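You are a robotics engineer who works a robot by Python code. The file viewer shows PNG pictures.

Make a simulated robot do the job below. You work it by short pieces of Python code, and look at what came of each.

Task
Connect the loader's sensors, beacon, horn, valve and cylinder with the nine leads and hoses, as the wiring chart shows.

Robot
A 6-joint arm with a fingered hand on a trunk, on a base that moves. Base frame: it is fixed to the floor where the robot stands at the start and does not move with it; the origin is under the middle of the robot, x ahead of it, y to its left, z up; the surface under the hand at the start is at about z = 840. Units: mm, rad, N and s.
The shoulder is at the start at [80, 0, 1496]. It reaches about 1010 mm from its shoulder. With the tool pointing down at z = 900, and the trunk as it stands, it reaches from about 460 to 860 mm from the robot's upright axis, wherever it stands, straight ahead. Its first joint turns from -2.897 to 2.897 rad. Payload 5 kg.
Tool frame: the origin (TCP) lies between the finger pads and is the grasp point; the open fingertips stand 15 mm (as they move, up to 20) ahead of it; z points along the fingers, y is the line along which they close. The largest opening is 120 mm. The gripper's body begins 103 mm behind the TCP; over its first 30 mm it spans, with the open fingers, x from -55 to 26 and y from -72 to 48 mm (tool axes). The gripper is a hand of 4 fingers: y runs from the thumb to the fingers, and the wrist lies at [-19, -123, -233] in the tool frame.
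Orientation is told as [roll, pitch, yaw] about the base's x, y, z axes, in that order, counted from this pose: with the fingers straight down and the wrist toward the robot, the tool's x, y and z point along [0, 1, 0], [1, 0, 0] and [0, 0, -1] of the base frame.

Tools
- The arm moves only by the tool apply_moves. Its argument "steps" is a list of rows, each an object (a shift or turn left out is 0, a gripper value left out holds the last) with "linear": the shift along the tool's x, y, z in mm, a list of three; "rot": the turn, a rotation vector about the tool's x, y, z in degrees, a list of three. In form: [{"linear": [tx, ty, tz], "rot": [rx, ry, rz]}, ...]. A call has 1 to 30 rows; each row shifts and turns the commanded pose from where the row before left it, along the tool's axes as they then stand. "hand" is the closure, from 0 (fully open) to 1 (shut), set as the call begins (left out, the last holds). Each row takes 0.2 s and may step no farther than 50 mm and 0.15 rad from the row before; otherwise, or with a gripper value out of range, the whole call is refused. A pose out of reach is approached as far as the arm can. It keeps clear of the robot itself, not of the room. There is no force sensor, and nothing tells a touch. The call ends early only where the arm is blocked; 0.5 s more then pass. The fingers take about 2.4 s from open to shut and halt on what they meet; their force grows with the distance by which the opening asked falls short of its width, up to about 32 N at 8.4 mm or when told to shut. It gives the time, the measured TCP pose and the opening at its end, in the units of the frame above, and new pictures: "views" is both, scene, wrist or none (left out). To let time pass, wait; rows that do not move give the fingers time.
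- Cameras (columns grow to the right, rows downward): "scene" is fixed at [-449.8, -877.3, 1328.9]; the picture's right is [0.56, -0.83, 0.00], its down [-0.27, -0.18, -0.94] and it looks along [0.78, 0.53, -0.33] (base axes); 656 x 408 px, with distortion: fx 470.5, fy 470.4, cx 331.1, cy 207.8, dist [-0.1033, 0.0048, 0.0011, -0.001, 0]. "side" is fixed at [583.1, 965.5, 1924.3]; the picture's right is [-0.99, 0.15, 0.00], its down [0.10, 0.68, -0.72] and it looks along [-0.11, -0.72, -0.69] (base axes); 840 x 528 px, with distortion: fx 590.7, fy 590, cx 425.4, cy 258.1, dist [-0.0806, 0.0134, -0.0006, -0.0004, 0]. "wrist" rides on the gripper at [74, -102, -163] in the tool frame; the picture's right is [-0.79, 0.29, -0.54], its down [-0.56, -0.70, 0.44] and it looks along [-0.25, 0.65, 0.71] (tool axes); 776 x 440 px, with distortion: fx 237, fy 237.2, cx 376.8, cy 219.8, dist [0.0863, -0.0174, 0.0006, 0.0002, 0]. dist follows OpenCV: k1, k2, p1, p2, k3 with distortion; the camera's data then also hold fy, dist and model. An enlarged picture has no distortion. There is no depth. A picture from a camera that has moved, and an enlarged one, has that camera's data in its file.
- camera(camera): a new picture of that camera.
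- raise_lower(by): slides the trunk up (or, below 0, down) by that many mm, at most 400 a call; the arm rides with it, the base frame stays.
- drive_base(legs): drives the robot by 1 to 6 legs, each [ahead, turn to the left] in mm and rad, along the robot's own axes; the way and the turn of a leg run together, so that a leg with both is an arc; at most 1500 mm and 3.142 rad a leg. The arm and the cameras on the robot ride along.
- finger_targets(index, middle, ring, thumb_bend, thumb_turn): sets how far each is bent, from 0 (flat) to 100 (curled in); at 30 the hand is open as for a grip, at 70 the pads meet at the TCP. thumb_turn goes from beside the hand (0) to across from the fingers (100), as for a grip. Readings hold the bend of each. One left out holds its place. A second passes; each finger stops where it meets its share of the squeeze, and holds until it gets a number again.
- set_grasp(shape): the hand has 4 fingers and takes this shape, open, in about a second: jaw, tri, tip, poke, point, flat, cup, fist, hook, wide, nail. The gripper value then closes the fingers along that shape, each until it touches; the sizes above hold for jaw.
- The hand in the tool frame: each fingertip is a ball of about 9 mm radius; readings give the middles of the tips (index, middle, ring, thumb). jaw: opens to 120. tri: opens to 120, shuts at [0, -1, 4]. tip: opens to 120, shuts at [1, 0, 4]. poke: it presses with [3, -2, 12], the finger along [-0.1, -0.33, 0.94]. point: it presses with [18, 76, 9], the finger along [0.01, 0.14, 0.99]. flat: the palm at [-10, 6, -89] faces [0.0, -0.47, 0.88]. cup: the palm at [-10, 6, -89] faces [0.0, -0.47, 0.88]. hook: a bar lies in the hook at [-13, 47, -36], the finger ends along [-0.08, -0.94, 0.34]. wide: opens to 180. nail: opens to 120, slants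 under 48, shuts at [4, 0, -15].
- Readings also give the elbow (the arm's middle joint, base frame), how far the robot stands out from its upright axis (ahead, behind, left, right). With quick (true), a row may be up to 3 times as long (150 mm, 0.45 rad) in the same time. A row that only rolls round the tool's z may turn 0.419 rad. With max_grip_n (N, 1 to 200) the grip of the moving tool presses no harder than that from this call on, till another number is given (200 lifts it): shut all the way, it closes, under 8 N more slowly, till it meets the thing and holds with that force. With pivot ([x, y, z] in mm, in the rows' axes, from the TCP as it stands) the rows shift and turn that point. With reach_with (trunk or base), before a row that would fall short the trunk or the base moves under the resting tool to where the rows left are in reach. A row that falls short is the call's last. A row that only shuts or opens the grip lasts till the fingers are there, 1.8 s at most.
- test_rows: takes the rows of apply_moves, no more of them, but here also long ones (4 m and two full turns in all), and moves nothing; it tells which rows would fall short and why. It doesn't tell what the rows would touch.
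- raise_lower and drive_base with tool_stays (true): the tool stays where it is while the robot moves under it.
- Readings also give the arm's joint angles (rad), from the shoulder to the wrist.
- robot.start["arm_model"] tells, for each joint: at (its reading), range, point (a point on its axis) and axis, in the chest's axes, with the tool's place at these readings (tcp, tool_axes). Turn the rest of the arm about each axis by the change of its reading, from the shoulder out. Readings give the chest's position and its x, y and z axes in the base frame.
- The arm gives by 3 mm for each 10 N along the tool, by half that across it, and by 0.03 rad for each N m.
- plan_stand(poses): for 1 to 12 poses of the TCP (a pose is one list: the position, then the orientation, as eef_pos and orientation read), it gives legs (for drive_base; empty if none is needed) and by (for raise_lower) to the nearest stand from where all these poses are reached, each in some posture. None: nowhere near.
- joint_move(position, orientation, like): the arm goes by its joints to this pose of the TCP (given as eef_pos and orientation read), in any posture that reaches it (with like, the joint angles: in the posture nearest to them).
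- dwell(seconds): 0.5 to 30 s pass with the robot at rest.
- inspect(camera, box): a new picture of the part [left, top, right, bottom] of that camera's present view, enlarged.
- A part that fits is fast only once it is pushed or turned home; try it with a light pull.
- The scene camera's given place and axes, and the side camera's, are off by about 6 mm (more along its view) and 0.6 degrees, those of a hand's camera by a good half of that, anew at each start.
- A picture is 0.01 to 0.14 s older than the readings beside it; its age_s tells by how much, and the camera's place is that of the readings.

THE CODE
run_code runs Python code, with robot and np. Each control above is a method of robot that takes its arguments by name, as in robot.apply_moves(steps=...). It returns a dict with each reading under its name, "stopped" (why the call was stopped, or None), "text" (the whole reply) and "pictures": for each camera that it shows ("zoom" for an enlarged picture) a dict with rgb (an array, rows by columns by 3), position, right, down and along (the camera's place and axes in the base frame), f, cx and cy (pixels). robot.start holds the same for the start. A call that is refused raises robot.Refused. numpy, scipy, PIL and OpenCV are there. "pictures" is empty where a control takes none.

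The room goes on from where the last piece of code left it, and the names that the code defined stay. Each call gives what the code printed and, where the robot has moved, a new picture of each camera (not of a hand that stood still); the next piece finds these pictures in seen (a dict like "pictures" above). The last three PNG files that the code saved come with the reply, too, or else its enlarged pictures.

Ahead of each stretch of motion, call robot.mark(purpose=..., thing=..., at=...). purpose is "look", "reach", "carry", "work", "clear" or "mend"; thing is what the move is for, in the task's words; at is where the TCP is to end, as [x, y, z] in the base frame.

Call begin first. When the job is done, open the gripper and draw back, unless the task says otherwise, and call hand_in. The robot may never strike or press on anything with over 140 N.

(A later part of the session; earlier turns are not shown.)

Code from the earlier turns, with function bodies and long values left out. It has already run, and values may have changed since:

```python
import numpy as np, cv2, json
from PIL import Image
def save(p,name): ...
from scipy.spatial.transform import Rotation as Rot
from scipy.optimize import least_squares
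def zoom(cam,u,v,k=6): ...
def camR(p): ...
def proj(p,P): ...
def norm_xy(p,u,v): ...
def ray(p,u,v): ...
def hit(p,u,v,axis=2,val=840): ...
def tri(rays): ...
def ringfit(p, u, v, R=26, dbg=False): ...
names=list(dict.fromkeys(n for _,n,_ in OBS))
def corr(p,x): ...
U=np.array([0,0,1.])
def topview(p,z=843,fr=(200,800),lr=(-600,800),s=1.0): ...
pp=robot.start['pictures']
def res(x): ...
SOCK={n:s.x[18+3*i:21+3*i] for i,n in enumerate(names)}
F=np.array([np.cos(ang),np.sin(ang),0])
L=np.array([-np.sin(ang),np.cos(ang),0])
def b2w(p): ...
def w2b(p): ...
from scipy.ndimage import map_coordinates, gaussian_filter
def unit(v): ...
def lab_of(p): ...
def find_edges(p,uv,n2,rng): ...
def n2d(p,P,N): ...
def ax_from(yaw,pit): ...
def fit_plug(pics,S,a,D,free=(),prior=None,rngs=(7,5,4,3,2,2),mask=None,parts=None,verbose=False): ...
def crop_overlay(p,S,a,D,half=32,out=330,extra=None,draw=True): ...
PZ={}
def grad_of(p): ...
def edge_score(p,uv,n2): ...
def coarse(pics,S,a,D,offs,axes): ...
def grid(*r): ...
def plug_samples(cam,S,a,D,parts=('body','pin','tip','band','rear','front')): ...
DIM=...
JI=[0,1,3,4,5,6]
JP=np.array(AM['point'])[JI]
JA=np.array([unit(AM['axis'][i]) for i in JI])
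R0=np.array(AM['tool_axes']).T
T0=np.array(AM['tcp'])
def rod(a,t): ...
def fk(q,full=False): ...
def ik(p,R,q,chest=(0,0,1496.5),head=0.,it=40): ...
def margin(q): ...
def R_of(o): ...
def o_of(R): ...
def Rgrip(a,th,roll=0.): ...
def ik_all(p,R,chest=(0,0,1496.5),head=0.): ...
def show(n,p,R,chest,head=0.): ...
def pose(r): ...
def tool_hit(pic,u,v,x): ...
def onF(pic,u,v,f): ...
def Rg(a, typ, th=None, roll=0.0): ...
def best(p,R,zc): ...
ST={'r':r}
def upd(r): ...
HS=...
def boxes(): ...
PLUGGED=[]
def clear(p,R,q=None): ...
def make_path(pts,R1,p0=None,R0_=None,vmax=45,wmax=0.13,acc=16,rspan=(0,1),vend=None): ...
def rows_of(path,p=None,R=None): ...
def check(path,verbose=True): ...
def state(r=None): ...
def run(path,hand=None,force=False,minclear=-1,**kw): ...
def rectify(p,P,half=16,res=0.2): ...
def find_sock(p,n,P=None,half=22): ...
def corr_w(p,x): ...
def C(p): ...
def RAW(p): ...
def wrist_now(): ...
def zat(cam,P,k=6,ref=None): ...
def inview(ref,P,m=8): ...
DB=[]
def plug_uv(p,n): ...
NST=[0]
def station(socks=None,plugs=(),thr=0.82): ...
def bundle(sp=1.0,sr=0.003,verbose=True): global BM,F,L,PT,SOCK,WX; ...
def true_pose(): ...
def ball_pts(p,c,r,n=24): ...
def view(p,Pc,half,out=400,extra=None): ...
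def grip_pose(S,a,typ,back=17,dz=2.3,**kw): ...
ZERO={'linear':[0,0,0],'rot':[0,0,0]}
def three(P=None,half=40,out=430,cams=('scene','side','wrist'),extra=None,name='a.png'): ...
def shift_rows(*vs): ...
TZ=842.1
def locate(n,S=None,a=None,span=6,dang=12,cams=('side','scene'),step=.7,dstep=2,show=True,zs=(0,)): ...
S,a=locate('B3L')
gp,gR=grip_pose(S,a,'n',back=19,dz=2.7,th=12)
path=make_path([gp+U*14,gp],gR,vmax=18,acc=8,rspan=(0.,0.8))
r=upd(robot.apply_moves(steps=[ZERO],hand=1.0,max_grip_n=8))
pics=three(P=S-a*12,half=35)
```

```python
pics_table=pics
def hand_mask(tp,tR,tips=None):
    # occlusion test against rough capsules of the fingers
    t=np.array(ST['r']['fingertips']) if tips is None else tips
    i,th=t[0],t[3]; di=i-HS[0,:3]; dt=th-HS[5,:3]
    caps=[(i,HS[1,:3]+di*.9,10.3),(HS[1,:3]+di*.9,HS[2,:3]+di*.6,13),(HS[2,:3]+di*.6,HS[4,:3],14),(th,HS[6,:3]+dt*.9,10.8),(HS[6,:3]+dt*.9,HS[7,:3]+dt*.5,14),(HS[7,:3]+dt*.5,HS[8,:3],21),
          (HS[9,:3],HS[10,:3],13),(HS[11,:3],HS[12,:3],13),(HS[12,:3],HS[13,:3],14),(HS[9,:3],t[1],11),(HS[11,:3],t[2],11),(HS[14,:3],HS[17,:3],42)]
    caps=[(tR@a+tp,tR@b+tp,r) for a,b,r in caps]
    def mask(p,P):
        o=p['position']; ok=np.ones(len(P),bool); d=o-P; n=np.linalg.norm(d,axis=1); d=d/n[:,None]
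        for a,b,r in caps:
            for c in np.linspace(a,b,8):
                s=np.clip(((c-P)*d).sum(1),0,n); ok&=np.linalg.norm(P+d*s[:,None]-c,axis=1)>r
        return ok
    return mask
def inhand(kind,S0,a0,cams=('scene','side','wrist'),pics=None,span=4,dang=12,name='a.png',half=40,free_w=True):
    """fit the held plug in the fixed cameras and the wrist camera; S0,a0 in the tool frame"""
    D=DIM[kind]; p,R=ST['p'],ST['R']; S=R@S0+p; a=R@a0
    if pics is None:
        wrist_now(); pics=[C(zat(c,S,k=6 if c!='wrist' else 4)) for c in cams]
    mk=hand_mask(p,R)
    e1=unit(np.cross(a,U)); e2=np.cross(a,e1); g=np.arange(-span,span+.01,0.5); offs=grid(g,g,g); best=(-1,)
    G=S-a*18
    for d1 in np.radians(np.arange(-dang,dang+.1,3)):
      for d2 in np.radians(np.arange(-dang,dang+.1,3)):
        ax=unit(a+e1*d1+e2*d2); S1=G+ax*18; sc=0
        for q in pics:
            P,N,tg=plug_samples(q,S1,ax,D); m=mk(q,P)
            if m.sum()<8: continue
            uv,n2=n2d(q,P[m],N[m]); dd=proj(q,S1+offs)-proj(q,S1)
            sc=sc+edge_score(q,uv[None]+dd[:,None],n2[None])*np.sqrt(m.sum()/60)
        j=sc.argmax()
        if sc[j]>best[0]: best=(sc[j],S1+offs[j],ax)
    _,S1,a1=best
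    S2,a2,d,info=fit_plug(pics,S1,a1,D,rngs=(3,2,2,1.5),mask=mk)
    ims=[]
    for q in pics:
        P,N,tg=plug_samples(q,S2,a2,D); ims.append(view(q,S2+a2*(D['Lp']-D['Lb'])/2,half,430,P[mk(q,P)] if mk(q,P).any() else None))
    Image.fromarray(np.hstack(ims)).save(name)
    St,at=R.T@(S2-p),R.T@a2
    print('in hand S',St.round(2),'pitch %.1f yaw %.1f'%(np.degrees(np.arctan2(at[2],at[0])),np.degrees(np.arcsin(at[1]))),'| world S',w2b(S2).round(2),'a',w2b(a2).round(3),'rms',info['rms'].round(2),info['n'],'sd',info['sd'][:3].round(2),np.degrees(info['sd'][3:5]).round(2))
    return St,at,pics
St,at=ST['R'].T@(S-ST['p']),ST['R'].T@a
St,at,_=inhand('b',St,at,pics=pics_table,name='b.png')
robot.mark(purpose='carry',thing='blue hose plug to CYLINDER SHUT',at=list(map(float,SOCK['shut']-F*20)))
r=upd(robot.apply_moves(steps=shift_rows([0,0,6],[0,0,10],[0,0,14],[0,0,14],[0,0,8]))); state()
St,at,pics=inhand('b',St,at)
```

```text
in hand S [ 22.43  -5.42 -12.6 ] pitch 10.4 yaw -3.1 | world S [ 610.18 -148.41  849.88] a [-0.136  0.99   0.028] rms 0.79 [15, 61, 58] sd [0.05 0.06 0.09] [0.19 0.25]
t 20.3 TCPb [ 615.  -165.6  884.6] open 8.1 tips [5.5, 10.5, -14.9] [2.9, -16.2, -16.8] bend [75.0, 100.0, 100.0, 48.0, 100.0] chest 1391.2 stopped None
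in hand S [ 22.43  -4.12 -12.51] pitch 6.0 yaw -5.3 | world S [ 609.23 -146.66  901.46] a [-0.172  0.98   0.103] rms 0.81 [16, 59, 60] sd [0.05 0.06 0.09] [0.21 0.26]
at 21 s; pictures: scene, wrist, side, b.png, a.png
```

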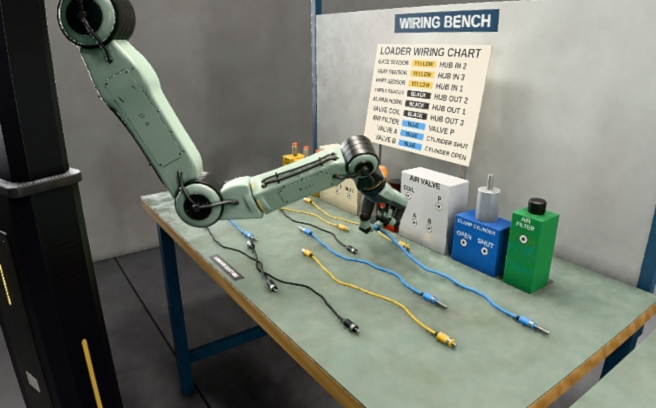

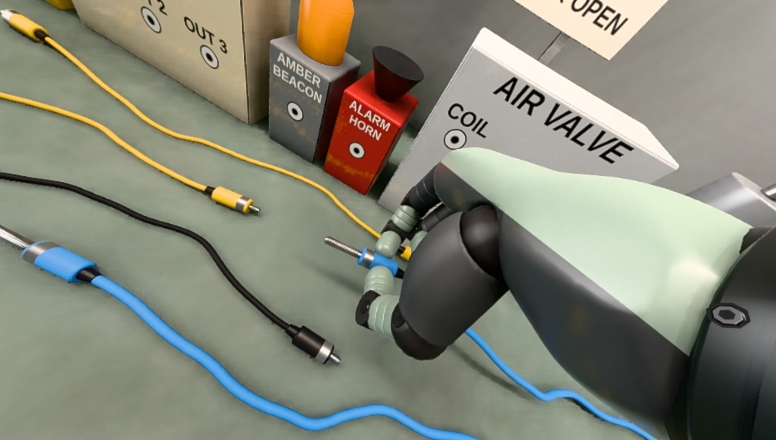

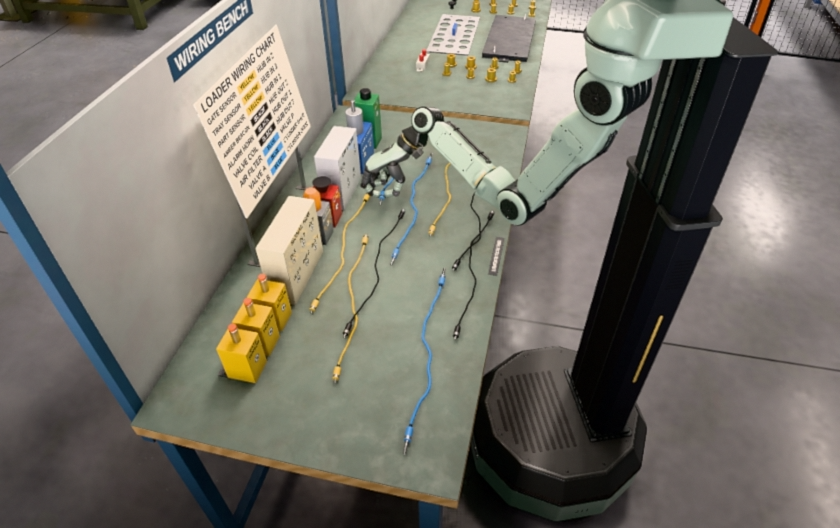

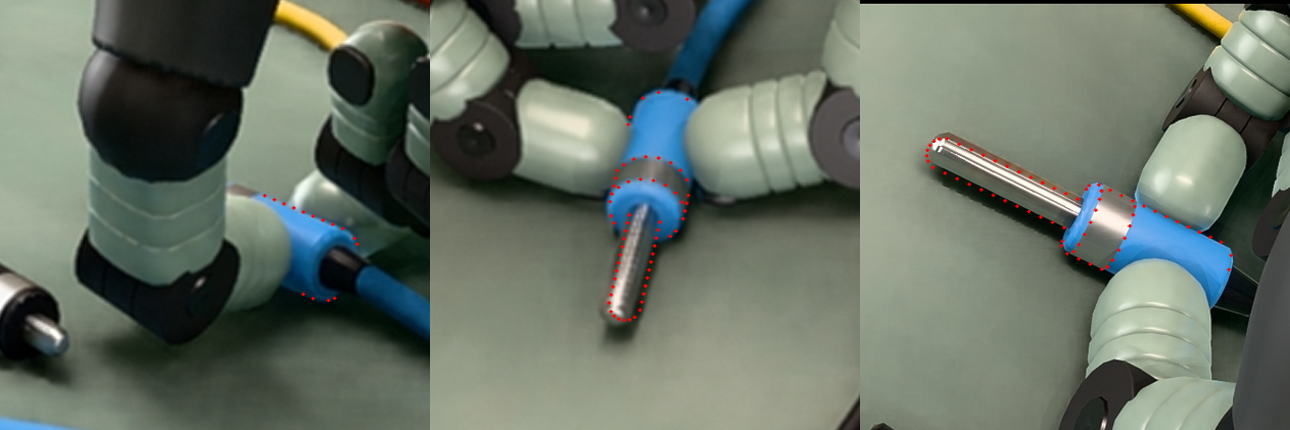

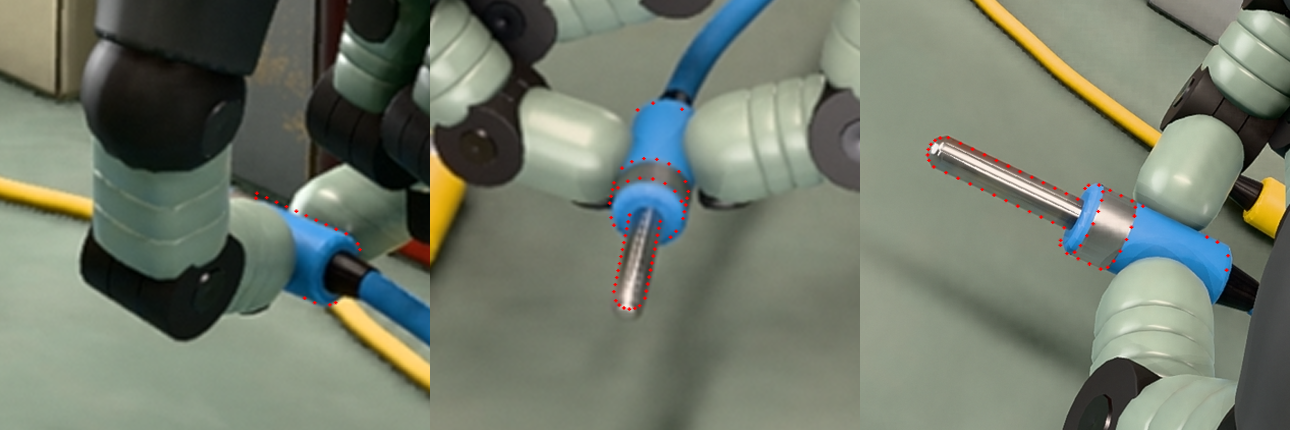

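```python
HOLD={'S':St,'a':at,'kind':'b'}
def dirv(phi): return F*np.cos(np.radians(phi))+L*np.sin(np.radians(phi))
def ik_fast(p,R,chest,head=0.):
    # analytic seed, one wrist posture (q6<0)
    Rc=rod(U,head); w=Rc.T@(p+R@(R0.T@(JP[4]-T0))-np.array(chest))-JP[1]
    d=np.linalg.norm(w); l1=np.linalg.norm(JP[2]-JP[1]); l2=np.linalg.norm(JP[4]-JP[2])
    if d>l1+l2-6: return None
    q=np.zeros(6); q[0]=-np.arctan2(w[1],w[0]); q[2]=np.pi-np.arccos((l1*l1+l2*l2-d*d)/(2*l1*l2))
    q[1]=np.arctan2(np.hypot(w[0],w[1]),-w[2])-np.arccos((l1*l1+d*d-l2*l2)/(2*l1*d))
    _,_,ps,axs=fk(q,True); fa=axs[3]; la=Rc.T@R@R0.T@JA[5]
    q[4]=-np.arccos(np.clip(fa@la,-1,1))
    n=unit(np.cross(la,fa)); q[3]=np.arctan2(np.cross(axs[4],n)@fa,axs[4]@n)
    _,Rq,ps,axs=fk(q,True); q[5]=Rot.from_matrix(Rc.T@R@Rq.T).as_rotvec()@axs[5]
    q,ok=ik(p,R,q,chest,head,it=6)
    return q if ok else None
print(ik_fast(ST['p'],ST['R'],ST['chest']),ST['q'])
def pick_ok(f,l,phi,chest,th=12):
    gp,gR=grip_pose(b2w([f,l,TZ+7]),dirv(phi),'n',back=0,dz=0,th=th)
    q=ik_fast(gp,gR,chest)
    if q is None: return '.'
    m=margin(q)
    if m[[0,1,2,3,4]].min()<0.03: return 'j'
    c=[x for x in clear(gp,gR) if x[1]!='table'][0][0]
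    if c<5: return 'c'
    return 'O' if m[5]>0.03 else 'o'
phis=list(range(-180,180,15))
for chest in [(0,0,1391),(0,0,1561),(150,0,1561)]:
    print(chest,'phi from -180 step 15;  -90 is 7th, 0 is 13th, 90 is 19th')
    for f in (620,550,480,410,340):
        print(f,' '.join(f"{l}:"+''.join(pick_ok(f,l,ph,chest) for ph in phis) for l in (350,150,-50,-250,-450,-600)))
```

```text
[ 0.9415801   0.33729937  1.6076643   0.5225423  -1.50222877 -0.49955713] [ 0.941  0.342  1.604  0.522 -1.501 -0.499]
(0, 0, 1391) phi from -180 step 15;  -90 is 7th, 0 is 13th, 90 is 19th
620 350:c...........OOOOOOOOOOOO 150:cc......jjjOOOOOOOOOOOOO -50:c......jjjcOOOOOOOOOOOOO -250:........cccOOOOOOOOOOO.. -450:..........cOOOOOOO...... -600:........................
550 350:OOO.......OjOOOOOOOOOOOO 150:OOjjjjjjjjjjOOOOOOOOOOOO -50:jjjjjjjjjjjOOOOOOOOOOOOO -250:.....jjjOOOOOOOOOOOOOOOO -450:........OOOOOOOOOOO..... -600:...........OOOO.........
480 350:OOOOjjjjjjjjjjOOOOOOOOOO 150:OjjjjjjjjjjjjOOOOOOOOOOO -50:jjjjjjjjjjjOOOOOOOOOOOOj -250:jjjjjjjjjOOOOOOOOOOOOOjj -450:.......OOOOOOOOOOOOO.... -600:.........OOOOOOO........
410 350:OOOjjjjjjjjjjjOOOOOOOOOO 150:jjjjjjjjjjjjjOOOOOOOOOOO -50:jjjjjjjjjjjOOOOOOOOOOOjj -250:jjjjjjjjjOOOOOOOOOOOOjjj -450:.....OOOOOOOOOOOOOOOO... -600:........OOOOOOOOO.......
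340 350:OOOjjjjjjjjjjjjOOOOOOOOO 150:jjjjjjjjjjjjjjOOOOOOOOOO -50:jjjjjjjjjjjOOOOOOOOOOOjj -250:jjjjjjjjjOOOOOOOOOOOjjjj -450:...jjjjOOOOOOOOOOOOOOO.. -600:.......OOOOOOOOOO.......
(0, 0, 1561) phi from -180 step 15;  -90 is 7th, 0 is 13th, 90 is 19th
620 350:...............OOOOOOO.. 150:............OOOOOOOOOOO. -50:...........OOOOOOOOOO... -250:...........OOOOOOOO..... -450:........................ -600:........................
550 350:..............OOOOOOOOOO 150:O.........OOOOOOOOOOOOOO -50:........OOOOOOOOOOOOOOO. -250:.........OOOOOOOOOOO.... -450:............OOO......... -600:........................
480 350:O............OOOOOOOOOOO 150:OOOO....oOOOOOOOOOOOOOOO -50:OOO..OooOOOOOOOOOOOOOOOO -250:.......OOOOOOOOOOOOOO... -450:..........OOOOOOO....... -600:........................
410 350:OOOO.......OOOOOOOOOOOOO 150:OOOOOOOOooOOOOOOOOOOOOOO -50:OOOOOjoOOOOOOOOOOOOOOOOO -250:.....oOOOOOOOOOOOOOOOOO. -450:........OOOOOOOOO....... -600:........................
340 350:OOOOOOO..OooOOOOOOOOOOOO 150:OOOOOjjjjjOOOOOOOOOOOOOO -50:OOjjjjjjOOOOOOOOOOOOOOOO -250:OOOOoOOOOOOOOOOOOOOOOOOO -450:.......OOOOOOOOOOO...... -600:...........OO...........
(150, 0, 1561) phi from -180 step 15;  -90 is 7th, 0 is 13th, 90 is 19th
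620 350:cc.........OOOOOOOOOOOOO 150:cccc..cccccOOOOOOOOOOOOO -50:c.....cccccOOOOOOOOOOOOO -250:........cccOOOOOOOOO.... -450:...........OOOO......... -600:........................
550 350:OOOOO....ooOOOOOOOOOOOOO 150:OOOcccOjoOOOOOOOOOOOOOOO -50:OOOOOooOOOOOOOOOOOOOOOOO -250:......OOOOOOOOOOOOOOO... -450:.........OOOOOOO........ -600:........................
480 350:OOOOOOOOOOoOOOOOOOOOOOOO 150:OOOOjjjjjjOOOOOOOOOOOOOO -50:OOjjjjjOOOOOOOOOOOOOOOOO -250:...ooOOOOOOOOOOOOOOOOOO. -450:........OOOOOOOOO....... -600:........................
410 350:OOOOOOOOjjjjOOOOOOOOOOOO 150:OOOOjjjjjjjOOOOOOOOOOOOO -50:OjjjjjjOOOOOOOOOOOOOOOOO -250:OOOoOOOOOOOOOOOOOOOOOOOO -450:.......OOOOOOOOOO....... -600:........................
340 350:OOOOOOOOjjjjjOOOOOOOOOOO 150:OOOOjjjjjjjoOOOOOOOOOOOO -50:jjjjjjOOOOOOOOOOOOOOOOOj -250:OOooOOOOOOOOOOOOOOOOOOOO -450:......OOOOOOOOOOO....... -600:........................
at 21 s; pictures: none, as the robot has not moved
```

```python
def R_for_axis(at,aw,typ='n',roll=0.):
    # tool orientation that puts the held axis 'at' (tool frame) along aw, tool y level (then rolled; roll>0 lifts the thumb side)
    y=np.array([0,1.,0]); yt=unit(y-at*(y@at)); A=np.array([at,yt,np.cross(at,yt)]).T
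    yw=unit(np.cross(-U,aw))*(1 if typ=='n' else -1)
    yw=unit(yw*np.cos(np.radians(roll))-np.cross(np.cross(aw,U),aw)*np.sin(np.radians(roll)))
    B=np.array([aw,yw,np.cross(aw,yw)]).T
    return B@A.T
def pose_for(sock,gap,typ='n',roll=0.,R=None):
    D=DIM[HOLD['kind']]
    R=R_for_axis(HOLD['a'],F,typ,roll) if R is None else R
    tip=HOLD['S']+HOLD['a']*D['Lp']
    return SOCK[sock]-F*gap-R@tip,R
p1,R1=pose_for('shut',30)
print(w2b(p1))
path=make_path([b2w([600,-260,905]),b2w([605,-370,895]),p1],R1,vmax=38)
r=run(path,hand=1.0,max_grip_n=24)
St,at,pics=inhand('b',HOLD['S'],HOLD['a'],half=55)
```

```text
[ 640.69992636 -415.95242571  882.34132913]
16 rows; ik True margin 0.50 maxdq 0.14 clear [(22.7, 'valve', 'cam'), (30.8, 'rod', 'cam'), (46.3, 'table', 'itip'), (69.2, 'bh', 'iPIP')] qend [ 0.91  0.66  1.08 -0.54 -1.37  1.17]
err b [ 2.82 -0.01 -0.74] rot deg b [-0.09  0.32  0.07]
t 24.5 TCPb [ 643.5 -416.   881.6] open 5.6 tips [5.3, 10.2, -15.3] [3.6, -15.2, -17.3] bend [75.0, 100.0, 100.0, 48.0, 100.0] chest 1390.1 stopped None
in hand S [19.99 -1.28 -9.55] pitch 9.2 yaw -5.4 | world S [ 662.51 -416.38  893.08] a [ 0.998  0.004 -0.062] rms 0.85 [2, 25, 50] sd [0.09 0.08 0.13] [0.27 0.32]
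at 24 s; pictures: scene, wrist, side, a.png
```

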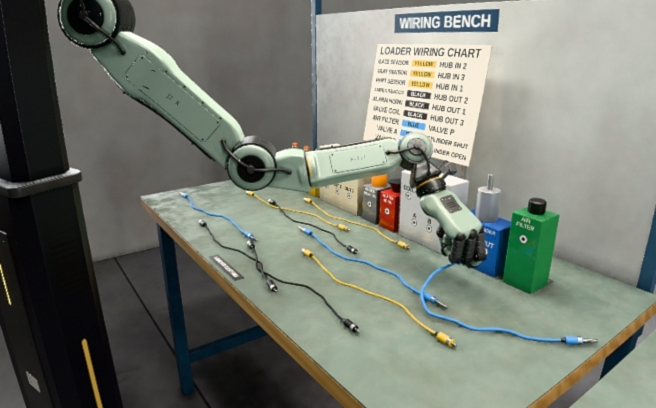

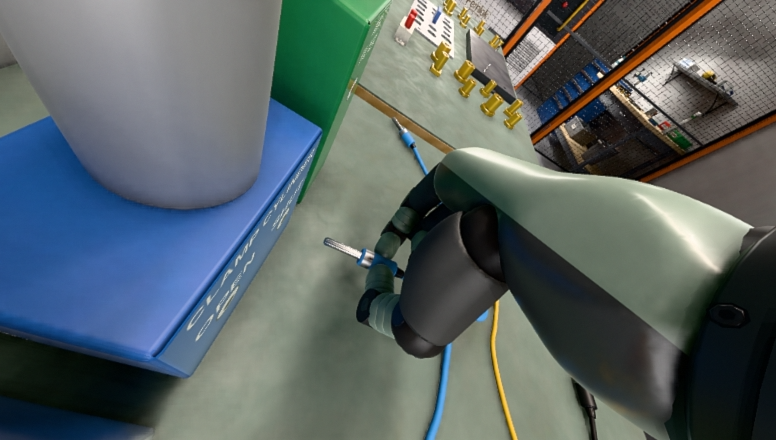

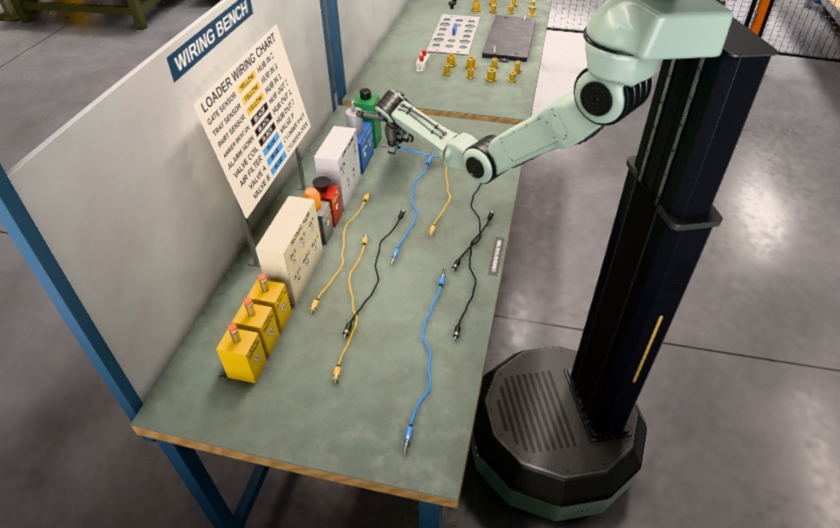

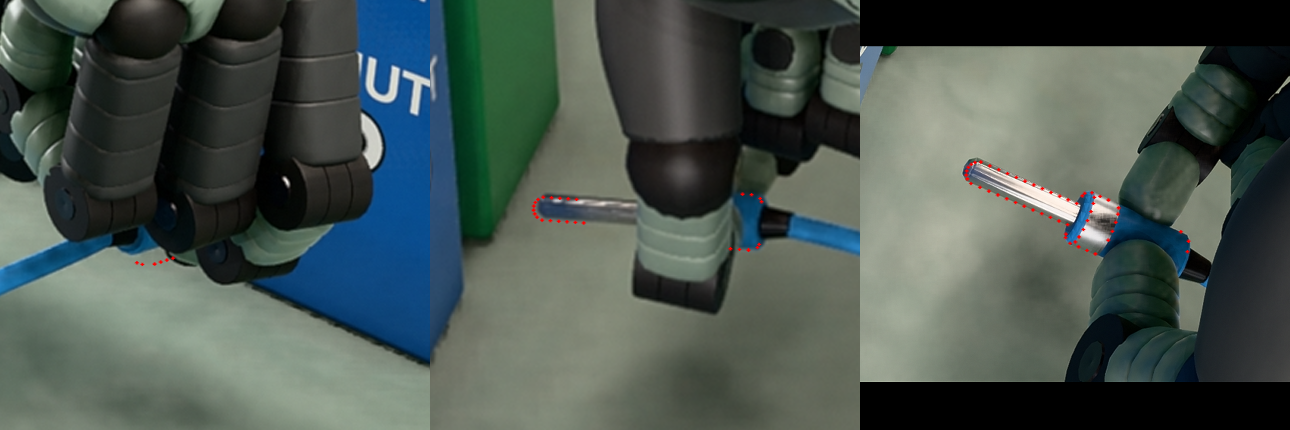

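```python
def find_sock_img(p,n,rng=6.):
    P=SOCK[n]; c=proj(p,P)[0]; t=np.linspace(0,2*np.pi,60)
    o=proj(p,P+9.6*(np.outer(np.cos(t),L)+np.outer(np.sin(t),U)))
    x0,y0=np.floor(o.min(0)-3).astype(int); x1,y1=np.ceil(o.max(0)+3).astype(int); ss=3
    gx=x0+(np.arange((x1-x0+1)*ss)-1)/ss; gy=y0+(np.arange((y1-y0+1)*ss)-1)/ss
    X,Y=np.meshgrid(gx,gy); d=np.stack([(X-p['cx'])/p['f'],(Y-p['cy'])/p['f'],np.ones_like(X)],-1)@camR(p)
    Pq=p['position']+d*(((P-p['position'])@F)/(d@F))[...,None]; rr=np.linalg.norm(Pq-P,axis=-1)
    rh=3.85 if n in('P','A','B','open','shut','filter') else 3.4
    dn=lambda A:A.astype(np.float32).reshape(A.shape[0]//ss,ss,A.shape[1]//ss,ss).mean((1,3))
    T=gaussian_filter(dn((rr>rh)&(rr<8.2)),0.7); M=(dn(rr<9.3)>0.3).astype(np.float32)
    k=int(rng*p['f']/np.linalg.norm(P-p['position']))+2
    m=cv2.copyMakeBorder(p['rgb'].min(2).astype(np.float32),600,600,600,600,cv2.BORDER_REPLICATE)
    if min(x0,y0)-k<-600 or x1+k>m.shape[1]-601 or y1+k>m.shape[0]-601: return None,0
    sc=cv2.matchTemplate(m[600+y0-k:601+y1+k,600+x0-k:601+x1+k],T,cv2.TM_CCOEFF_NORMED,mask=M); sc[~np.isfinite(sc)]=-1; sc[sc>1.001]=-1
    i,j=np.unravel_index(sc.argmax(),sc.shape)
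    if min(i,j)<1 or max(i,j)>sc.shape[0]-2: return None,0
    di=0.5*(sc[i-1,j]-sc[i+1,j])/(sc[i-1,j]-2*sc[i,j]+sc[i+1,j]); dj=0.5*(sc[i,j-1]-sc[i,j+1])/(sc[i,j-1]-2*sc[i,j]+sc[i,j+1])
    return c+[j+dj-k,i+di-k],float(sc[i,j])
def localize(socks=None,thr=0.72,keep=True,verbose=True,maxd=520):
    w=wrist_now(); cw=C(w); Z_={}
    for n in (names if socks is None else socks):
        d=SOCK[n]-cw['position']
        if n in PLUGGED or not inview(w,SOCK[n],12) or d@F<0.07*np.linalg.norm(d) or np.linalg.norm(d)>maxd: continue
        if not hand_mask(ST['p'],ST['R'])(cw,SOCK[n][None])[0]: continue
        Z_[n]=C(zat('wrist',SOCK[n]))
    dev=np.zeros(6); ob={}
    for it in range(2):
        ob={}
        for n,p in Z_.items():
            uv,sc=find_sock_img(corr(p,dev),n,rng=5 if it==0 else 2)
            if sc>thr: ob[n]=(uv,sc)
        if not ob: break
        def res(x):
            r=np.concatenate([(proj(corr(Z_[n],x),SOCK[n])[0]-uv)/0.7 for n,(uv,sc) in ob.items()]); r=np.sign(r)*np.sqrt(8*np.log1p(r*r/8))
            return np.r_[r,x[:3]/1.3,x[3:]/0.0015]
        s=least_squares(res,dev,x_scale=[1,1,1,.001,.001,.001],loss='linear',method='lm'); dev=s.x
    NST[0]+=1; ST['dev'][NST[0]]=dev
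    ST['devcov']=np.linalg.inv(s.jac.T@s.jac) if ob else np.diag([1.3**2]*3+[0.0015**2]*3)
    if keep:
        for n,(uv,sc) in ob.items(): DB.append((NST[0],RAW(Z_[n]),n,uv,0.7))
    if verbose: print('loc dev b',w2b(dev[:3]).round(2),w2b(np.degrees(dev[3:])).round(2),{n:(round(v[1],2),round(float(np.linalg.norm(proj(corr(Z_[n],dev),SOCK[n])[0]-v[0])),1)) for n,v in ob.items()},'missed',[n for n in Z_ if n not in ob])
    return Z_,ob
Z_,ob=localize()
sc_=C(pp['scene'])
print('B3R approx',w2b(hit(sc_,577,341,2,849)),w2b(hit(sc_,598,341,2,849)),'edge',w2b(hit(sc_,655,300,2,842)),w2b(hit(sc_,538,407,2,842)))
ims=[view(corr(p,ST['dev'][NST[0]]),SOCK[n],20,300,SOCK[n]+8.6*(np.outer(np.cos(np.arange(12)*np.pi/6),L)+np.outer(np.sin(np.arange(12)*np.pi/6),U))) for n,p in Z_.items()]
Image.fromarray(np.hstack(ims)).save('a.png')
b=zoom('scene',520,320,2.6); save(b,'b.png')
```

```text
loc dev b [0. 0. 0.] [0. 0. 0.] {} missed ['open', 'shut']
B3R approx [ 633.70382134 -688.90650641  849.        ] [ 663.50289842 -713.10347093  849.        ] edge [ 917.2409107 -718.4756978  842.       ] [ 441.75747351 -732.94833954  842.        ]
at 24 s; pictures: a.png, b.png
```

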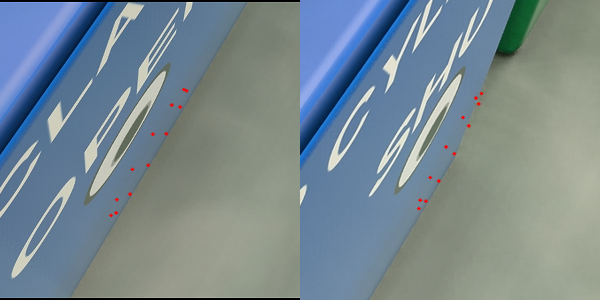

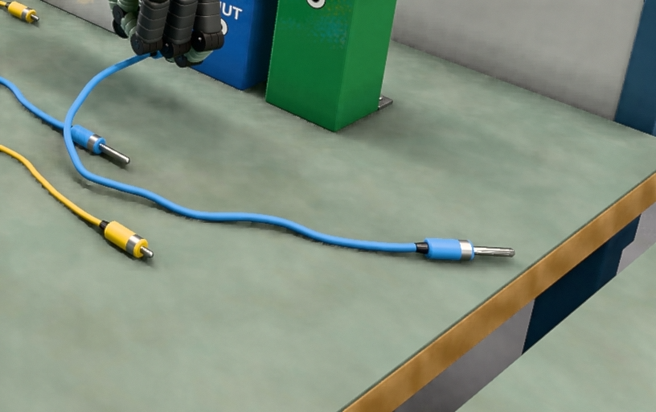

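```python
dev=np.r_[-F*4.5,0,0,0]
for it in range(3):
    ob={n:find_sock_img(corr(p,dev),n,rng=4) for n,p in Z_.items()}
    print(ob)
    s=least_squares(lambda x:np.r_[np.concatenate([(proj(corr(Z_[n],x),SOCK[n])[0]-uv)/0.5 for n,(uv,sc) in ob.items()]),x[:3]/5,x[3:]/0.0015],dev,x_scale=[1,1,1,.001,.001,.001]); dev=s.x
    print(w2b(dev[:3]),np.degrees(dev[3:]),s.fun[:4])
for n,(uv,sc) in ob.items(): DB.append((NST[0],RAW(Z_[n]),n,uv,0.6))
bundle(sp=1.3,sr=0.002)
pf,Rf=fk(ST['q']); print('fk-reading',w2b(pf+ST['chest']-ST['p']))
print(ST['w']['position'],ST['p']+ST['R']@np.array([74,-102,-163.]), ST['R'].T@(ST['w']['position']-ST['p']))
```

```text
{'open': (array([349.87099225, 193.28248085]), 0.6674442887306213), 'shut': (array([357.67770421, 198.9465833 ]), 0.6364454627037048)}
[-3.45874495  1.21286914 -0.37108871] [-0.00062027  0.00319591  0.02257345] [ 0.11137536  0.07363407 -0.14168351 -0.09140744]
{'open': (array([349.17675637, 194.59687269]), 0.5945935845375061), 'shut': (array([357.83032132, 198.97275198]), 0.5652848482131958)}
[-3.41472288  1.02292608 -0.68957838] [-0.00096543  0.00331709  0.0265273 ] [ 0.1300527   0.08326719 -0.16690927 -0.10426485]
{'open': (array([349.52887618, 194.03916317]), 0.6015347242355347), 'shut': (array([357.8612731 , 198.71347347]), 0.5673267245292664)}
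[-3.41754108  1.08620914 -0.63947491] [-0.0001677   0.00300584  0.0190616 ] [ 0.09527504  0.06182465 -0.12071413 -0.07574509]
cost 52.5 n 367 angle -21.225
scene [-3.6 -2.   1.3] [ 0.05  0.02 -0.83]
side [-0.7 -1.7  0.8] [-0.06 -0.26  0.05]
wrist [1.1 0.2 1.9] [ 0.15 -0.19 -0.25]
st 0 [ 1.59 -0.13 -0.16] [-0.02 -0.03 -0.  ]
st 1 [-0.7  -0.06 -0.21] [-0.04  0.05  0.09]
st 2 [ 0.02 -0.45 -0.01] [ 0.04 -0.06  0.04]
st 3 [0.09 0.82 0.81] [ 0.03  0.03 -0.06]
st 4 [-0.72  0.34 -0.64] [0.02 0.02 0.  ]
out2 [723.08 138.68 896.82] gate-shut 858.12 out1-3 119.61 dz 64.85 plug z 848.75
fk-reading [-1.03254919 -0.91985778 -0.43851888]
[ 544.1 -555.  1051. ] [ 546.35991325 -554.65482388 1050.91157064] [  72.14745826 -100.6849936  -163.27022487]
at 24 s; pictures: none, as the robot has not moved
```

```python
rc=robot.camera(camera='wrist'); print(rc.keys()); print(rc['text']); w=rc['pictures']['wrist']; print(w['position'],w['along'])
print(seen['wrist']['position'] if 'wrist' in seen else None)
p0,R0s=pose(robot.start); w0=robot.start['pictures']['wrist']; print(R0s.T@(w0['position']-p0), R0s.T@camR(w0).T)
print(ST['R'].T@camR(w).T)
for s_,p_,n_,uv_,sg_ in DB:
    if s_ is not None and n_ in('horn','shut'): print(s_,p_['position'])
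print(ST['r']['text'])
```

```text
dict_keys(['stopped', 'text', 'taken', 'pictures'])
taken
[ 544.1 -555.  1051. ] [-0.4539 -0.5068 -0.7328]
[ 544.1 -555.  1051. ]
[  74.36406287 -104.6        -164.02571796] [[-0.78905831 -0.56024212 -0.25211487]
 [ 0.289      -0.7008      0.6523    ]
 [-0.54208933  0.44183998  0.71474824]]
[[-0.78953893 -0.55925139 -0.25260833]
 [ 0.28625371 -0.69990443  0.6543788 ]
 [-0.54272259  0.44440171  0.71263223]]
0 [ 390.2 -258.6 1272.4]
0 [ 390.2 -258.6 1272.4]
1 [ 391.7 -259.6 1167.6]
1 [ 391.7 -259.6 1167.6]
2 [ 413.7 -344.  1071.8]
3 [ 418.  -349.7 1033.4]
4 [ 544.1 -555.  1051. ]
t: 24.5
eef_pos: [449.3, -620.7, 881.6]
orientation: [0.099, -0.002, -2.032]
opening: 5.6
shape: nail
bend: [75.0, 100.0, 100.0, 48.0, 100.0]
fingertips: [[5.3, 10.2, -15.3], [-11.7, -1.7, -68.9], [-32.5, -5.1, -78.0], [3.6, -15.2, -17.3]]
joint angles: [0.906, 0.667, 0.0, 1.065, -0.55, -1.37, 1.173]
elbow: [254.1, -218.3, 1095.6]
joints allow a turn about the tool's z of: [0.524, -2.094]
trunk travel left (down, up): [-669.0, 171.0]
robot x, y, heading: [0.1, 0.5, 0.001]
stands out: [570.0, 296.0, 338.0, 681.0]
chest position: [0.4, -0.5, 1390.1]
chest axes: [[1.0, 0.0, -0.0002], [0.0, 1.0, 0.0001], [0.0002, -0.0001, 1.0]]
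at 24 s; pictures: none, as the robot has not moved
```

```python
CAMT=np.array([74,-102,-163.])
_M=(R0s.T@camR(w0).T+ST['R'].T@camR(w).T)/2; u_,_,v_=np.linalg.svd(_M); CAMR=u_@v_
def true_pose():
    c=corr(RAW(ST['w']),ST['dev'][NST[0]]); M=camR(c).T; u_,_,v_=np.linalg.svd(M); R=u_@v_@CAMR.T
    return c['position']-R@CAMT,R
def CW(p):  # wrist picture with the station's localisation
    q=corr(p,ST['dev'][NST[0]]); return q
tp,tR=true_pose(); print('true-reading',w2b(tp-ST['p']),np.degrees(Rot.from_matrix(tR@ST['R'].T).as_rotvec()))
def inhand(kind,S0,a0,cams=('scene','side','wrist'),span=3,dang=9,name='a.png',half=42,zprior=None,sock=None):
    D=DIM[kind]; p,R=true_pose(); S=R@S0+p; a=R@a0; mk=hand_mask(p,R)
    pics=[]
    for c in cams:
        q=C(zat(c,S,k=6 if c!='wrist' else 4.5)); pics.append(CW(q) if c=='wrist' else q)
    def mk2(q,P): return mk(q,P)&(P@F<SOCK['out2']@F-0.3)
    e1=unit(np.cross(a,U)); e2=np.cross(a,e1); g=np.arange(-span,span+.01,0.5); offs=grid(g,g,g); best=(-1,)
    G=S-a*18; use=[q for q in pics if mk2(q,plug_samples(q,S,a,D)[0]).sum()>=8]
    pen=0.01*(offs**2).sum(1)
    for d1 in np.radians(np.arange(-dang,dang+.1,3)):
      for d2 in np.radians(np.arange(-dang,dang+.1,3)):
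        ax=unit(a+e1*d1+e2*d2); S1=G+ax*18; sc=-pen
        for q in use:
            P,N,tg=plug_samples(q,S1,ax,D); m=mk2(q,P)
            if m.sum()<4: continue
            uv,n2=n2d(q,P[m],N[m]); dd=proj(q,S1+offs)-proj(q,S1)
            sc=sc+edge_score(q,uv[None]+dd[:,None],n2[None])*np.sqrt(m.sum()/60)
        j=sc.argmax()
        if sc[j]>best[0]: best=(sc[j],S1+offs[j],ax)
    _,S1,a1=best
    def gp_(s,b):
        st,bt=R.T@(s-p),R.T@b; return st+bt*(4.2-st[0])/bt[0]
    prior=None if zprior is None else (lambda s,b:np.array([(gp_(s,b)[2]-zprior[0])/zprior[1]]))
    S2,a2,d,info=fit_plug(use,S1,a1,D,rngs=(3,2,2,1.5),mask=mk2,prior=prior)
    ims=[]
    for q in pics:
        P,N,tg=plug_samples(q,S2,a2,D); m=mk2(q,P); ims.append(view(q,S2+a2*(D['Lp']-D['Lb']+10)/2,half,400,P[m] if m.any() else None))
    Image.fromarray(np.hstack(ims)).save(name)
    St,at=R.T@(S2-p),R.T@a2
    print('in hand S',St.round(2),'grip',gp_(S2,a2).round(2),'pitch %.1f yaw %.1f'%(np.degrees(np.arctan2(at[2],at[0])),np.degrees(np.arcsin(at[1]))),'rms',info['rms'].round(2),info['n'],'sd',info['sd'][:3].round(2),np.degrees(info['sd'][3:5]).round(2))
    if sock: print('  tip-socket b',w2b(S2+a2*D['Lp']-SOCK[sock]).round(2),'shoulder',w2b(S2-SOCK[sock]).round(2),'axis L %.1f U %.1f deg'%tuple(np.degrees(w2b(a2)[1:])))
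    ST['plugw']=(S2,a2)
    return St,at,pics
St,at,pics=inhand('b',HOLD['S'],HOLD['a'],sock='shut',cams=('wrist',),name='b.png')
St,at,pics=inhand('b',HOLD['S'],HOLD['a'],sock='shut',cams=('side','wrist'))
St,at,pics=inhand('b',HOLD['S'],HOLD['a'],sock='shut',cams=('side','wrist'),zprior=(-14.5,0.1))
```

```text
true-reading [-2.80581318 -0.98231861 -0.40761863] [-0.0673525   0.04116495 -0.03912427]
in hand S [ 22.16  -4.83 -13.24] grip [  4.2   -3.18 -15.96] pitch 8.6 yaw -5.2 rms 0.47 [50] sd [0.17 0.16 0.34] [0.34 0.52]
  tip-socket b [-31.5    1.12  -1.83] shoulder [-61.26   1.15  -0.28] axis L -0.1 U -3.0 deg
in hand S [ 21.89  -4.34 -12.45] grip [  4.2   -2.67 -15.19] pitch 8.8 yaw -5.3 rms 0.72 [25, 54] sd [0.08 0.09 0.16] [0.28 0.37]
  tip-socket b [-31.74   0.72  -2.74] shoulder [-61.49   0.68  -1.1 ] axis L 0.1 U -3.2 deg
in hand S [ 21.79  -4.06 -12.03] grip [  4.2   -2.27 -14.56] pitch 8.2 yaw -5.7 rms 0.69 [25, 50] sd [0.06 0.06 0.09] [0.24 0.26]
  tip-socket b [-31.81   0.67  -2.83] shoulder [-61.58   0.41  -1.52] axis L 0.5 U -2.5 deg
at 24 s; pictures: b.png, a.png
```

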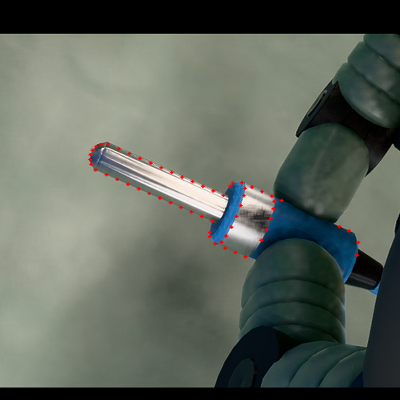

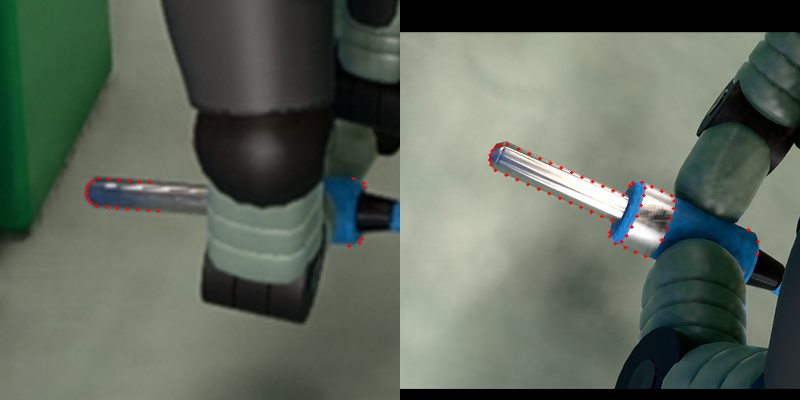

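```python
def upd(r):
    ST['r']=r; ST['pr'],ST['Rr']=pose(r); ST['q']=np.array(r['joint angles'])[JI]; ST['chest']=np.array(r['chest position'],float); ST['head']=r['robot x, y, heading'][2]
    return r
def state(r=None):
    r=r or ST['r']
    print('t',r['t'],'cmd b',w2b(ST['p']).round(1),'read-cmd',w2b(ST['pr']-ST['p']).round(1),w2b(np.degrees(Rot.from_matrix(ST['Rr']@ST['R'].T).as_rotvec())).round(2),'open',r['opening'],'tips',r['fingertips'][0],r['fingertips'][3],'chest',round(ST['chest'][2],1),'tilt',r['chest axes'][2][:2],'stopped',r['stopped'])
def run(path,hand=None,force=False,minclear=-1,quiet=False,**kw):
    ok,w=check(path,verbose=not quiet)
    if not force and (not ok or w[0][0]<minclear): raise RuntimeError('path check failed '+str(w))
    rows=rows_of(path)
    for i in range(0,len(rows),30):
        a=dict(steps=rows[i:i+30],**kw)
        if hand is not None: a['hand']=hand
        r=upd(robot.apply_moves(**a))
        if r['stopped']:
            print(r['text']); ST['p'],ST['R']=ST['pr'].copy(),ST['Rr'].copy(); state(); raise RuntimeError('stopped')
    ST['p'],ST['R']=np.array(path[-1][0]),np.array(path[-1][1]); state()
    return r
def steps(*vs):
    p=ST['p'].copy(); out=[]
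    for v in vs: p=p+b2w(v); out.append((p,ST['R']))
    return out
def sync():
    tp,tR=true_pose(); print('true-cmd',w2b(tp-ST['p']).round(2),w2b(np.degrees(Rot.from_matrix(tR@ST['R'].T).as_rotvec())).round(2)); ST['p'],ST['R']=tp,tR
upd(ST['r']); sync()
HOLD['S'],HOLD['a']=np.array([21.95,-4.45,-12.65]),unit([1,np.tan(np.radians(-5.3)),np.tan(np.radians(8.6))])
p1,R1=pose_for('shut',2.0)
robot.mark(purpose='work',thing='blue hose plug into CYLINDER SHUT',at=list(map(float,p1+F*32)))
r=run(make_path([p1-F*12,p1],R1,vmax=12,acc=6,rspan=(0.,0.6)))
def mouth(sock,cams=('scene','side','wrist'),half=25,name='a.png'):
    wrist_now(); P=SOCK[sock]; ims=[]; pics=[]
    ring=P+8.6*(np.outer(np.cos(np.arange(12)*np.pi/6),L)+np.outer(np.sin(np.arange(12)*np.pi/6),U))
    for c in cams:
        q=C(zat(c,P-F*10,k=6 if c!='wrist' else 4.5)); pics.append(q); ims.append(view(q,P-F*12,half,400,np.array([P-F*k for k in (0,5,10,15,20,25,30)]) if c!='wrist' else None))
    Image.fromarray(np.hstack(ims)).save(name); return pics
pics=mouth('shut')
```

```text
true-cmd [-2.81 -0.98 -0.41] [-0.08  0.01 -0.04]
5 rows; ik True margin 0.64 maxdq 0.04 clear [(21.1, 'valve', 'cam'), (25.8, 'rod', 'cam'), (36.6, 'cyl', 'tIP'), (45.4, 'table', 'itip')] qend [ 0.89  0.72  0.97 -0.54 -1.3   1.24]
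t 25.8 cmd b [ 671.2 -417.7  881. ] read-cmd [ 2.2 -0.7 -0.6] [-0.07 -0.1  -0.13] open 5.6 tips [5.3, 10.2, -15.3] [3.6, -15.2, -17.3] chest 1390.2 tilt [0.0001, -0.0003] stopped None
at 26 s; pictures: scene, wrist, side, a.png
```

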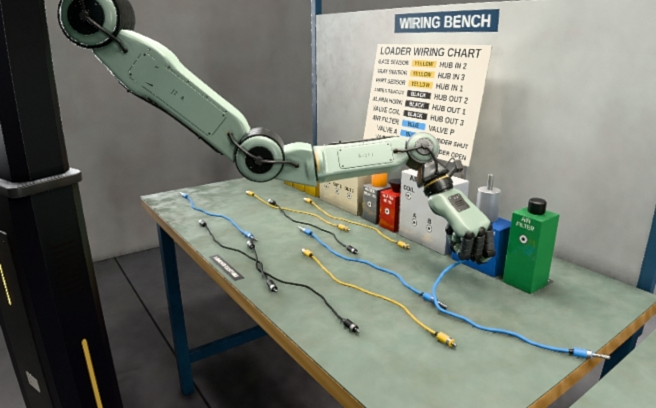

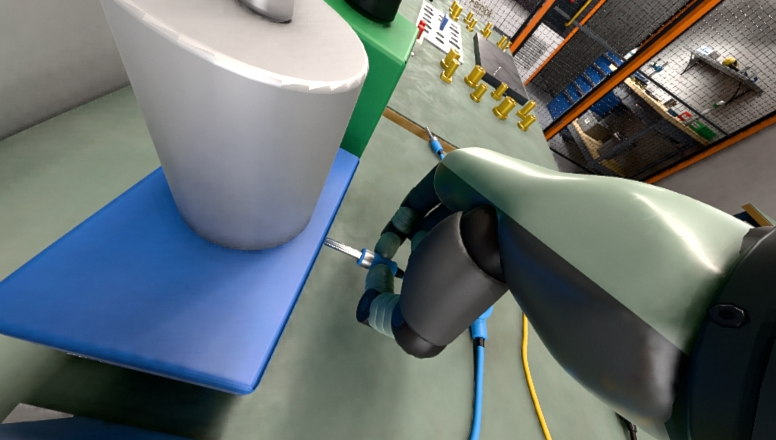

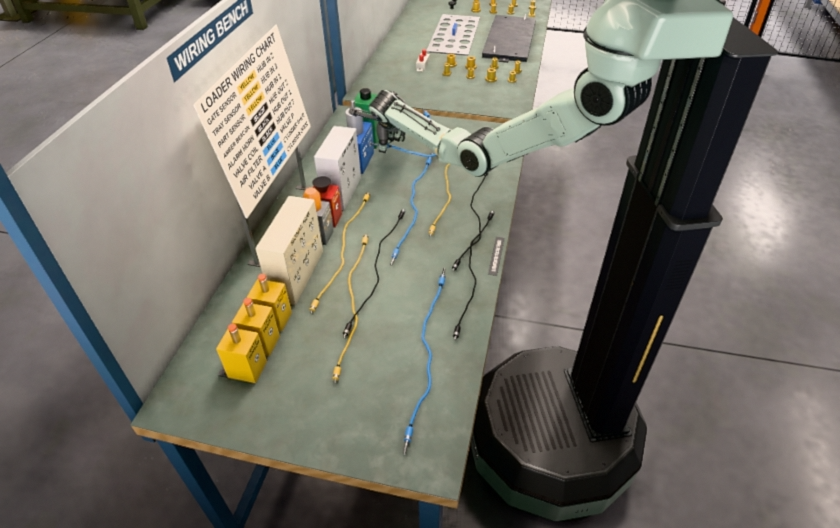

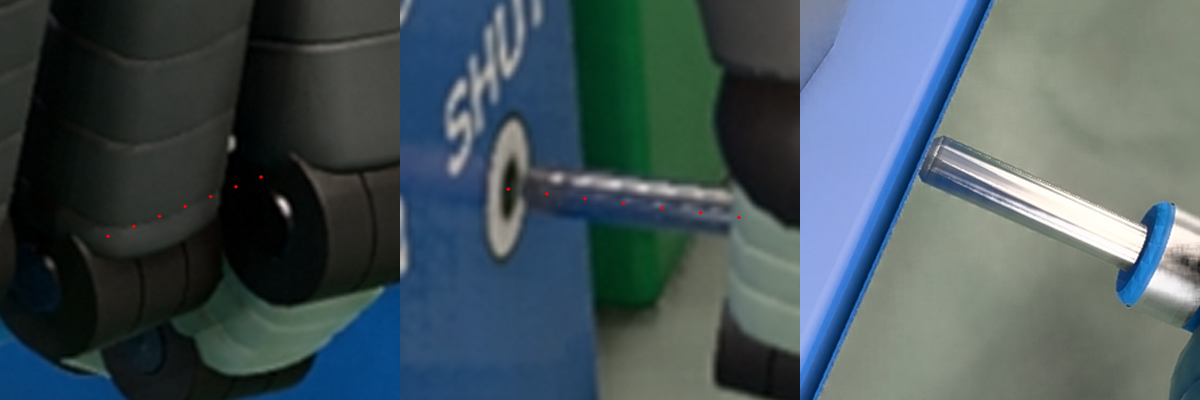

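```python
r=run(steps([3,0,0],[5,0,0],[7,0,0],[7,0,0],[6,0,0],[4,0,0],[2,0,0]),minclear=-5)
pics=mouth('shut',half=35)
b=zoom('scene',520,320,2.6); save(b,'b.png')
```

```text
7 rows; ik True margin 0.70 maxdq 0.05 clear [(2.6, 'cyl', 'tIP'), (6.3, 'filter', 'iPIP'), (10.6, 'rod', 'tIP'), (21.5, 'valve', 'cam')] qend [ 0.87  0.84  0.73 -0.57 -1.22  1.32]
t 27.7 cmd b [ 705.2 -417.7  881. ] read-cmd [-3.1  0.4  0.8] [-0.07 -0.16 -0.07] open 5.6 tips [7.4, 9.8, -14.5] [1.2, -15.2, -17.4] chest 1390.0 tilt [-0.0012, 0.0005] stopped None
at 28 s; pictures: scene, wrist, side, a.png, b.png
```

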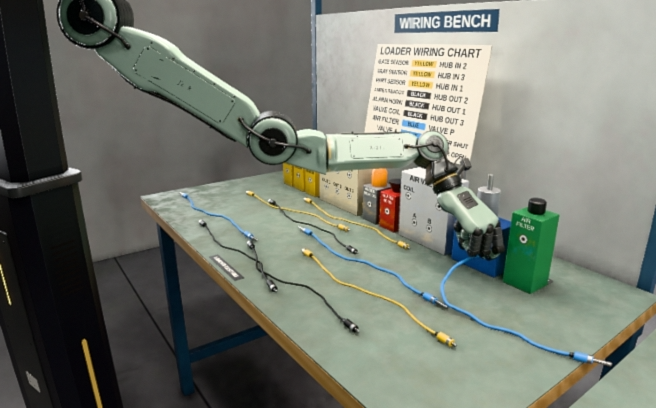

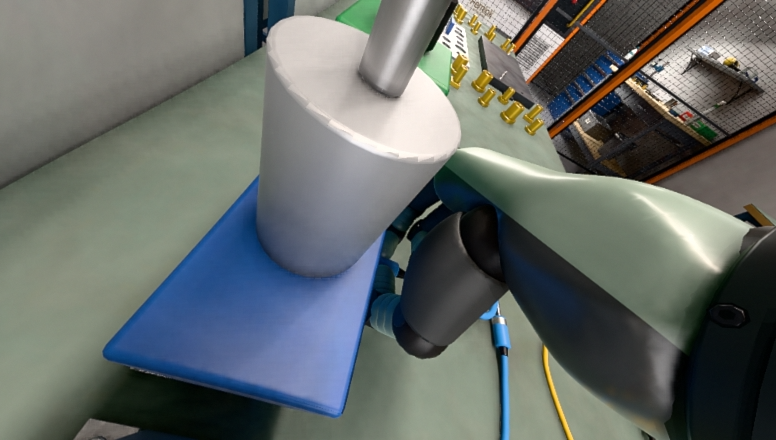

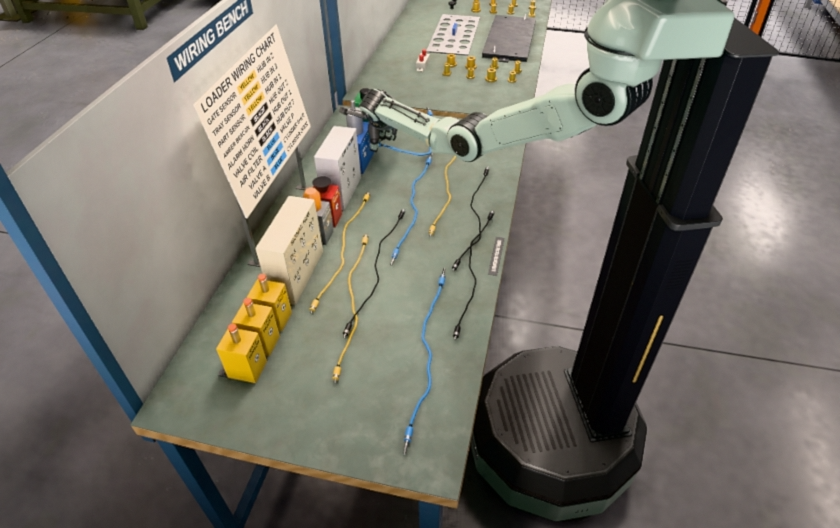

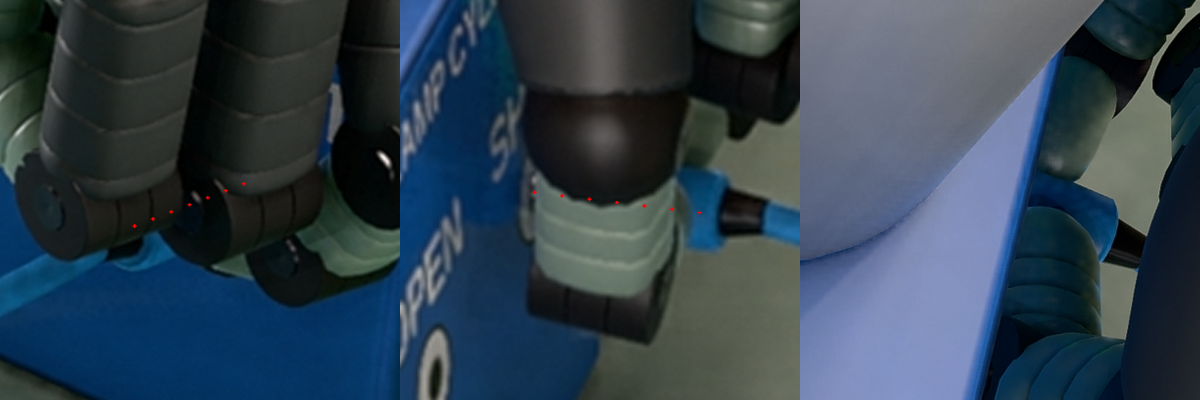

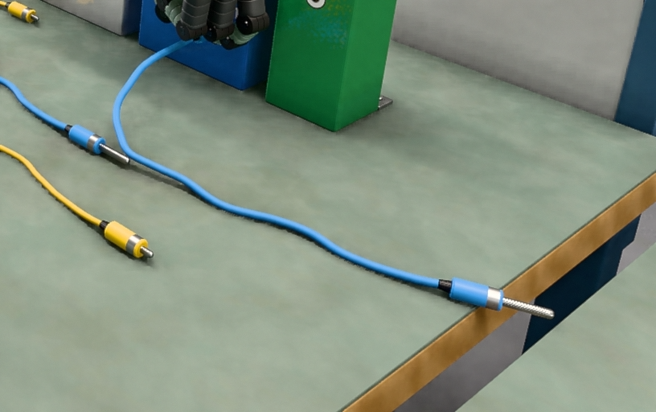

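```python
def circ(c,r,n=28):
    t=np.linspace(0,2*np.pi,n,endpoint=False); return c+r*(np.outer(np.cos(t),L)+np.outer(np.sin(t),U))
def seatview(sock,cams=('side','scene'),name='a.png',half=24):
    P=SOCK[sock]; ims=[]
    for c in cams:
        q=C(zat(c,P-F*20))
        ims.append(view(q,P-F*20,half,480,np.vstack([circ(P-F*29.5,6.6,20),circ(P-F*38,2.9,10),circ(P,8.6,16)])))
    Image.fromarray(np.hstack(ims)).save(name)
seatview('shut')
# length of the black relief on a free plug
q=PZ['B2L'][1]; q=C(RAW(q)|{'rgb':q['rgb']}); S,a=locate('B2L',show=False); q=C(zat('scene',S)); q2=C(zat('side',S))
e1=unit(np.cross(a,U)); t=np.linspace(0,2*np.pi,20,endpoint=False); cc=lambda s,r:S-a*s+r*(np.outer(np.cos(t),e1)+np.outer(np.sin(t),U))
Image.fromarray(np.hstack([view(x,S-a*20,24,480,np.vstack([cc(29.5,6.6),cc(38,2.9)[::2]])) for x in (q2,q)])).save('b.png')
```

```text
B2L score 7.29 S [528.8  25.8 848.9] dir 93.5 pitch 0.4 rms 0.72 [76, 73]
at 28 s; pictures: a.png, b.png
```

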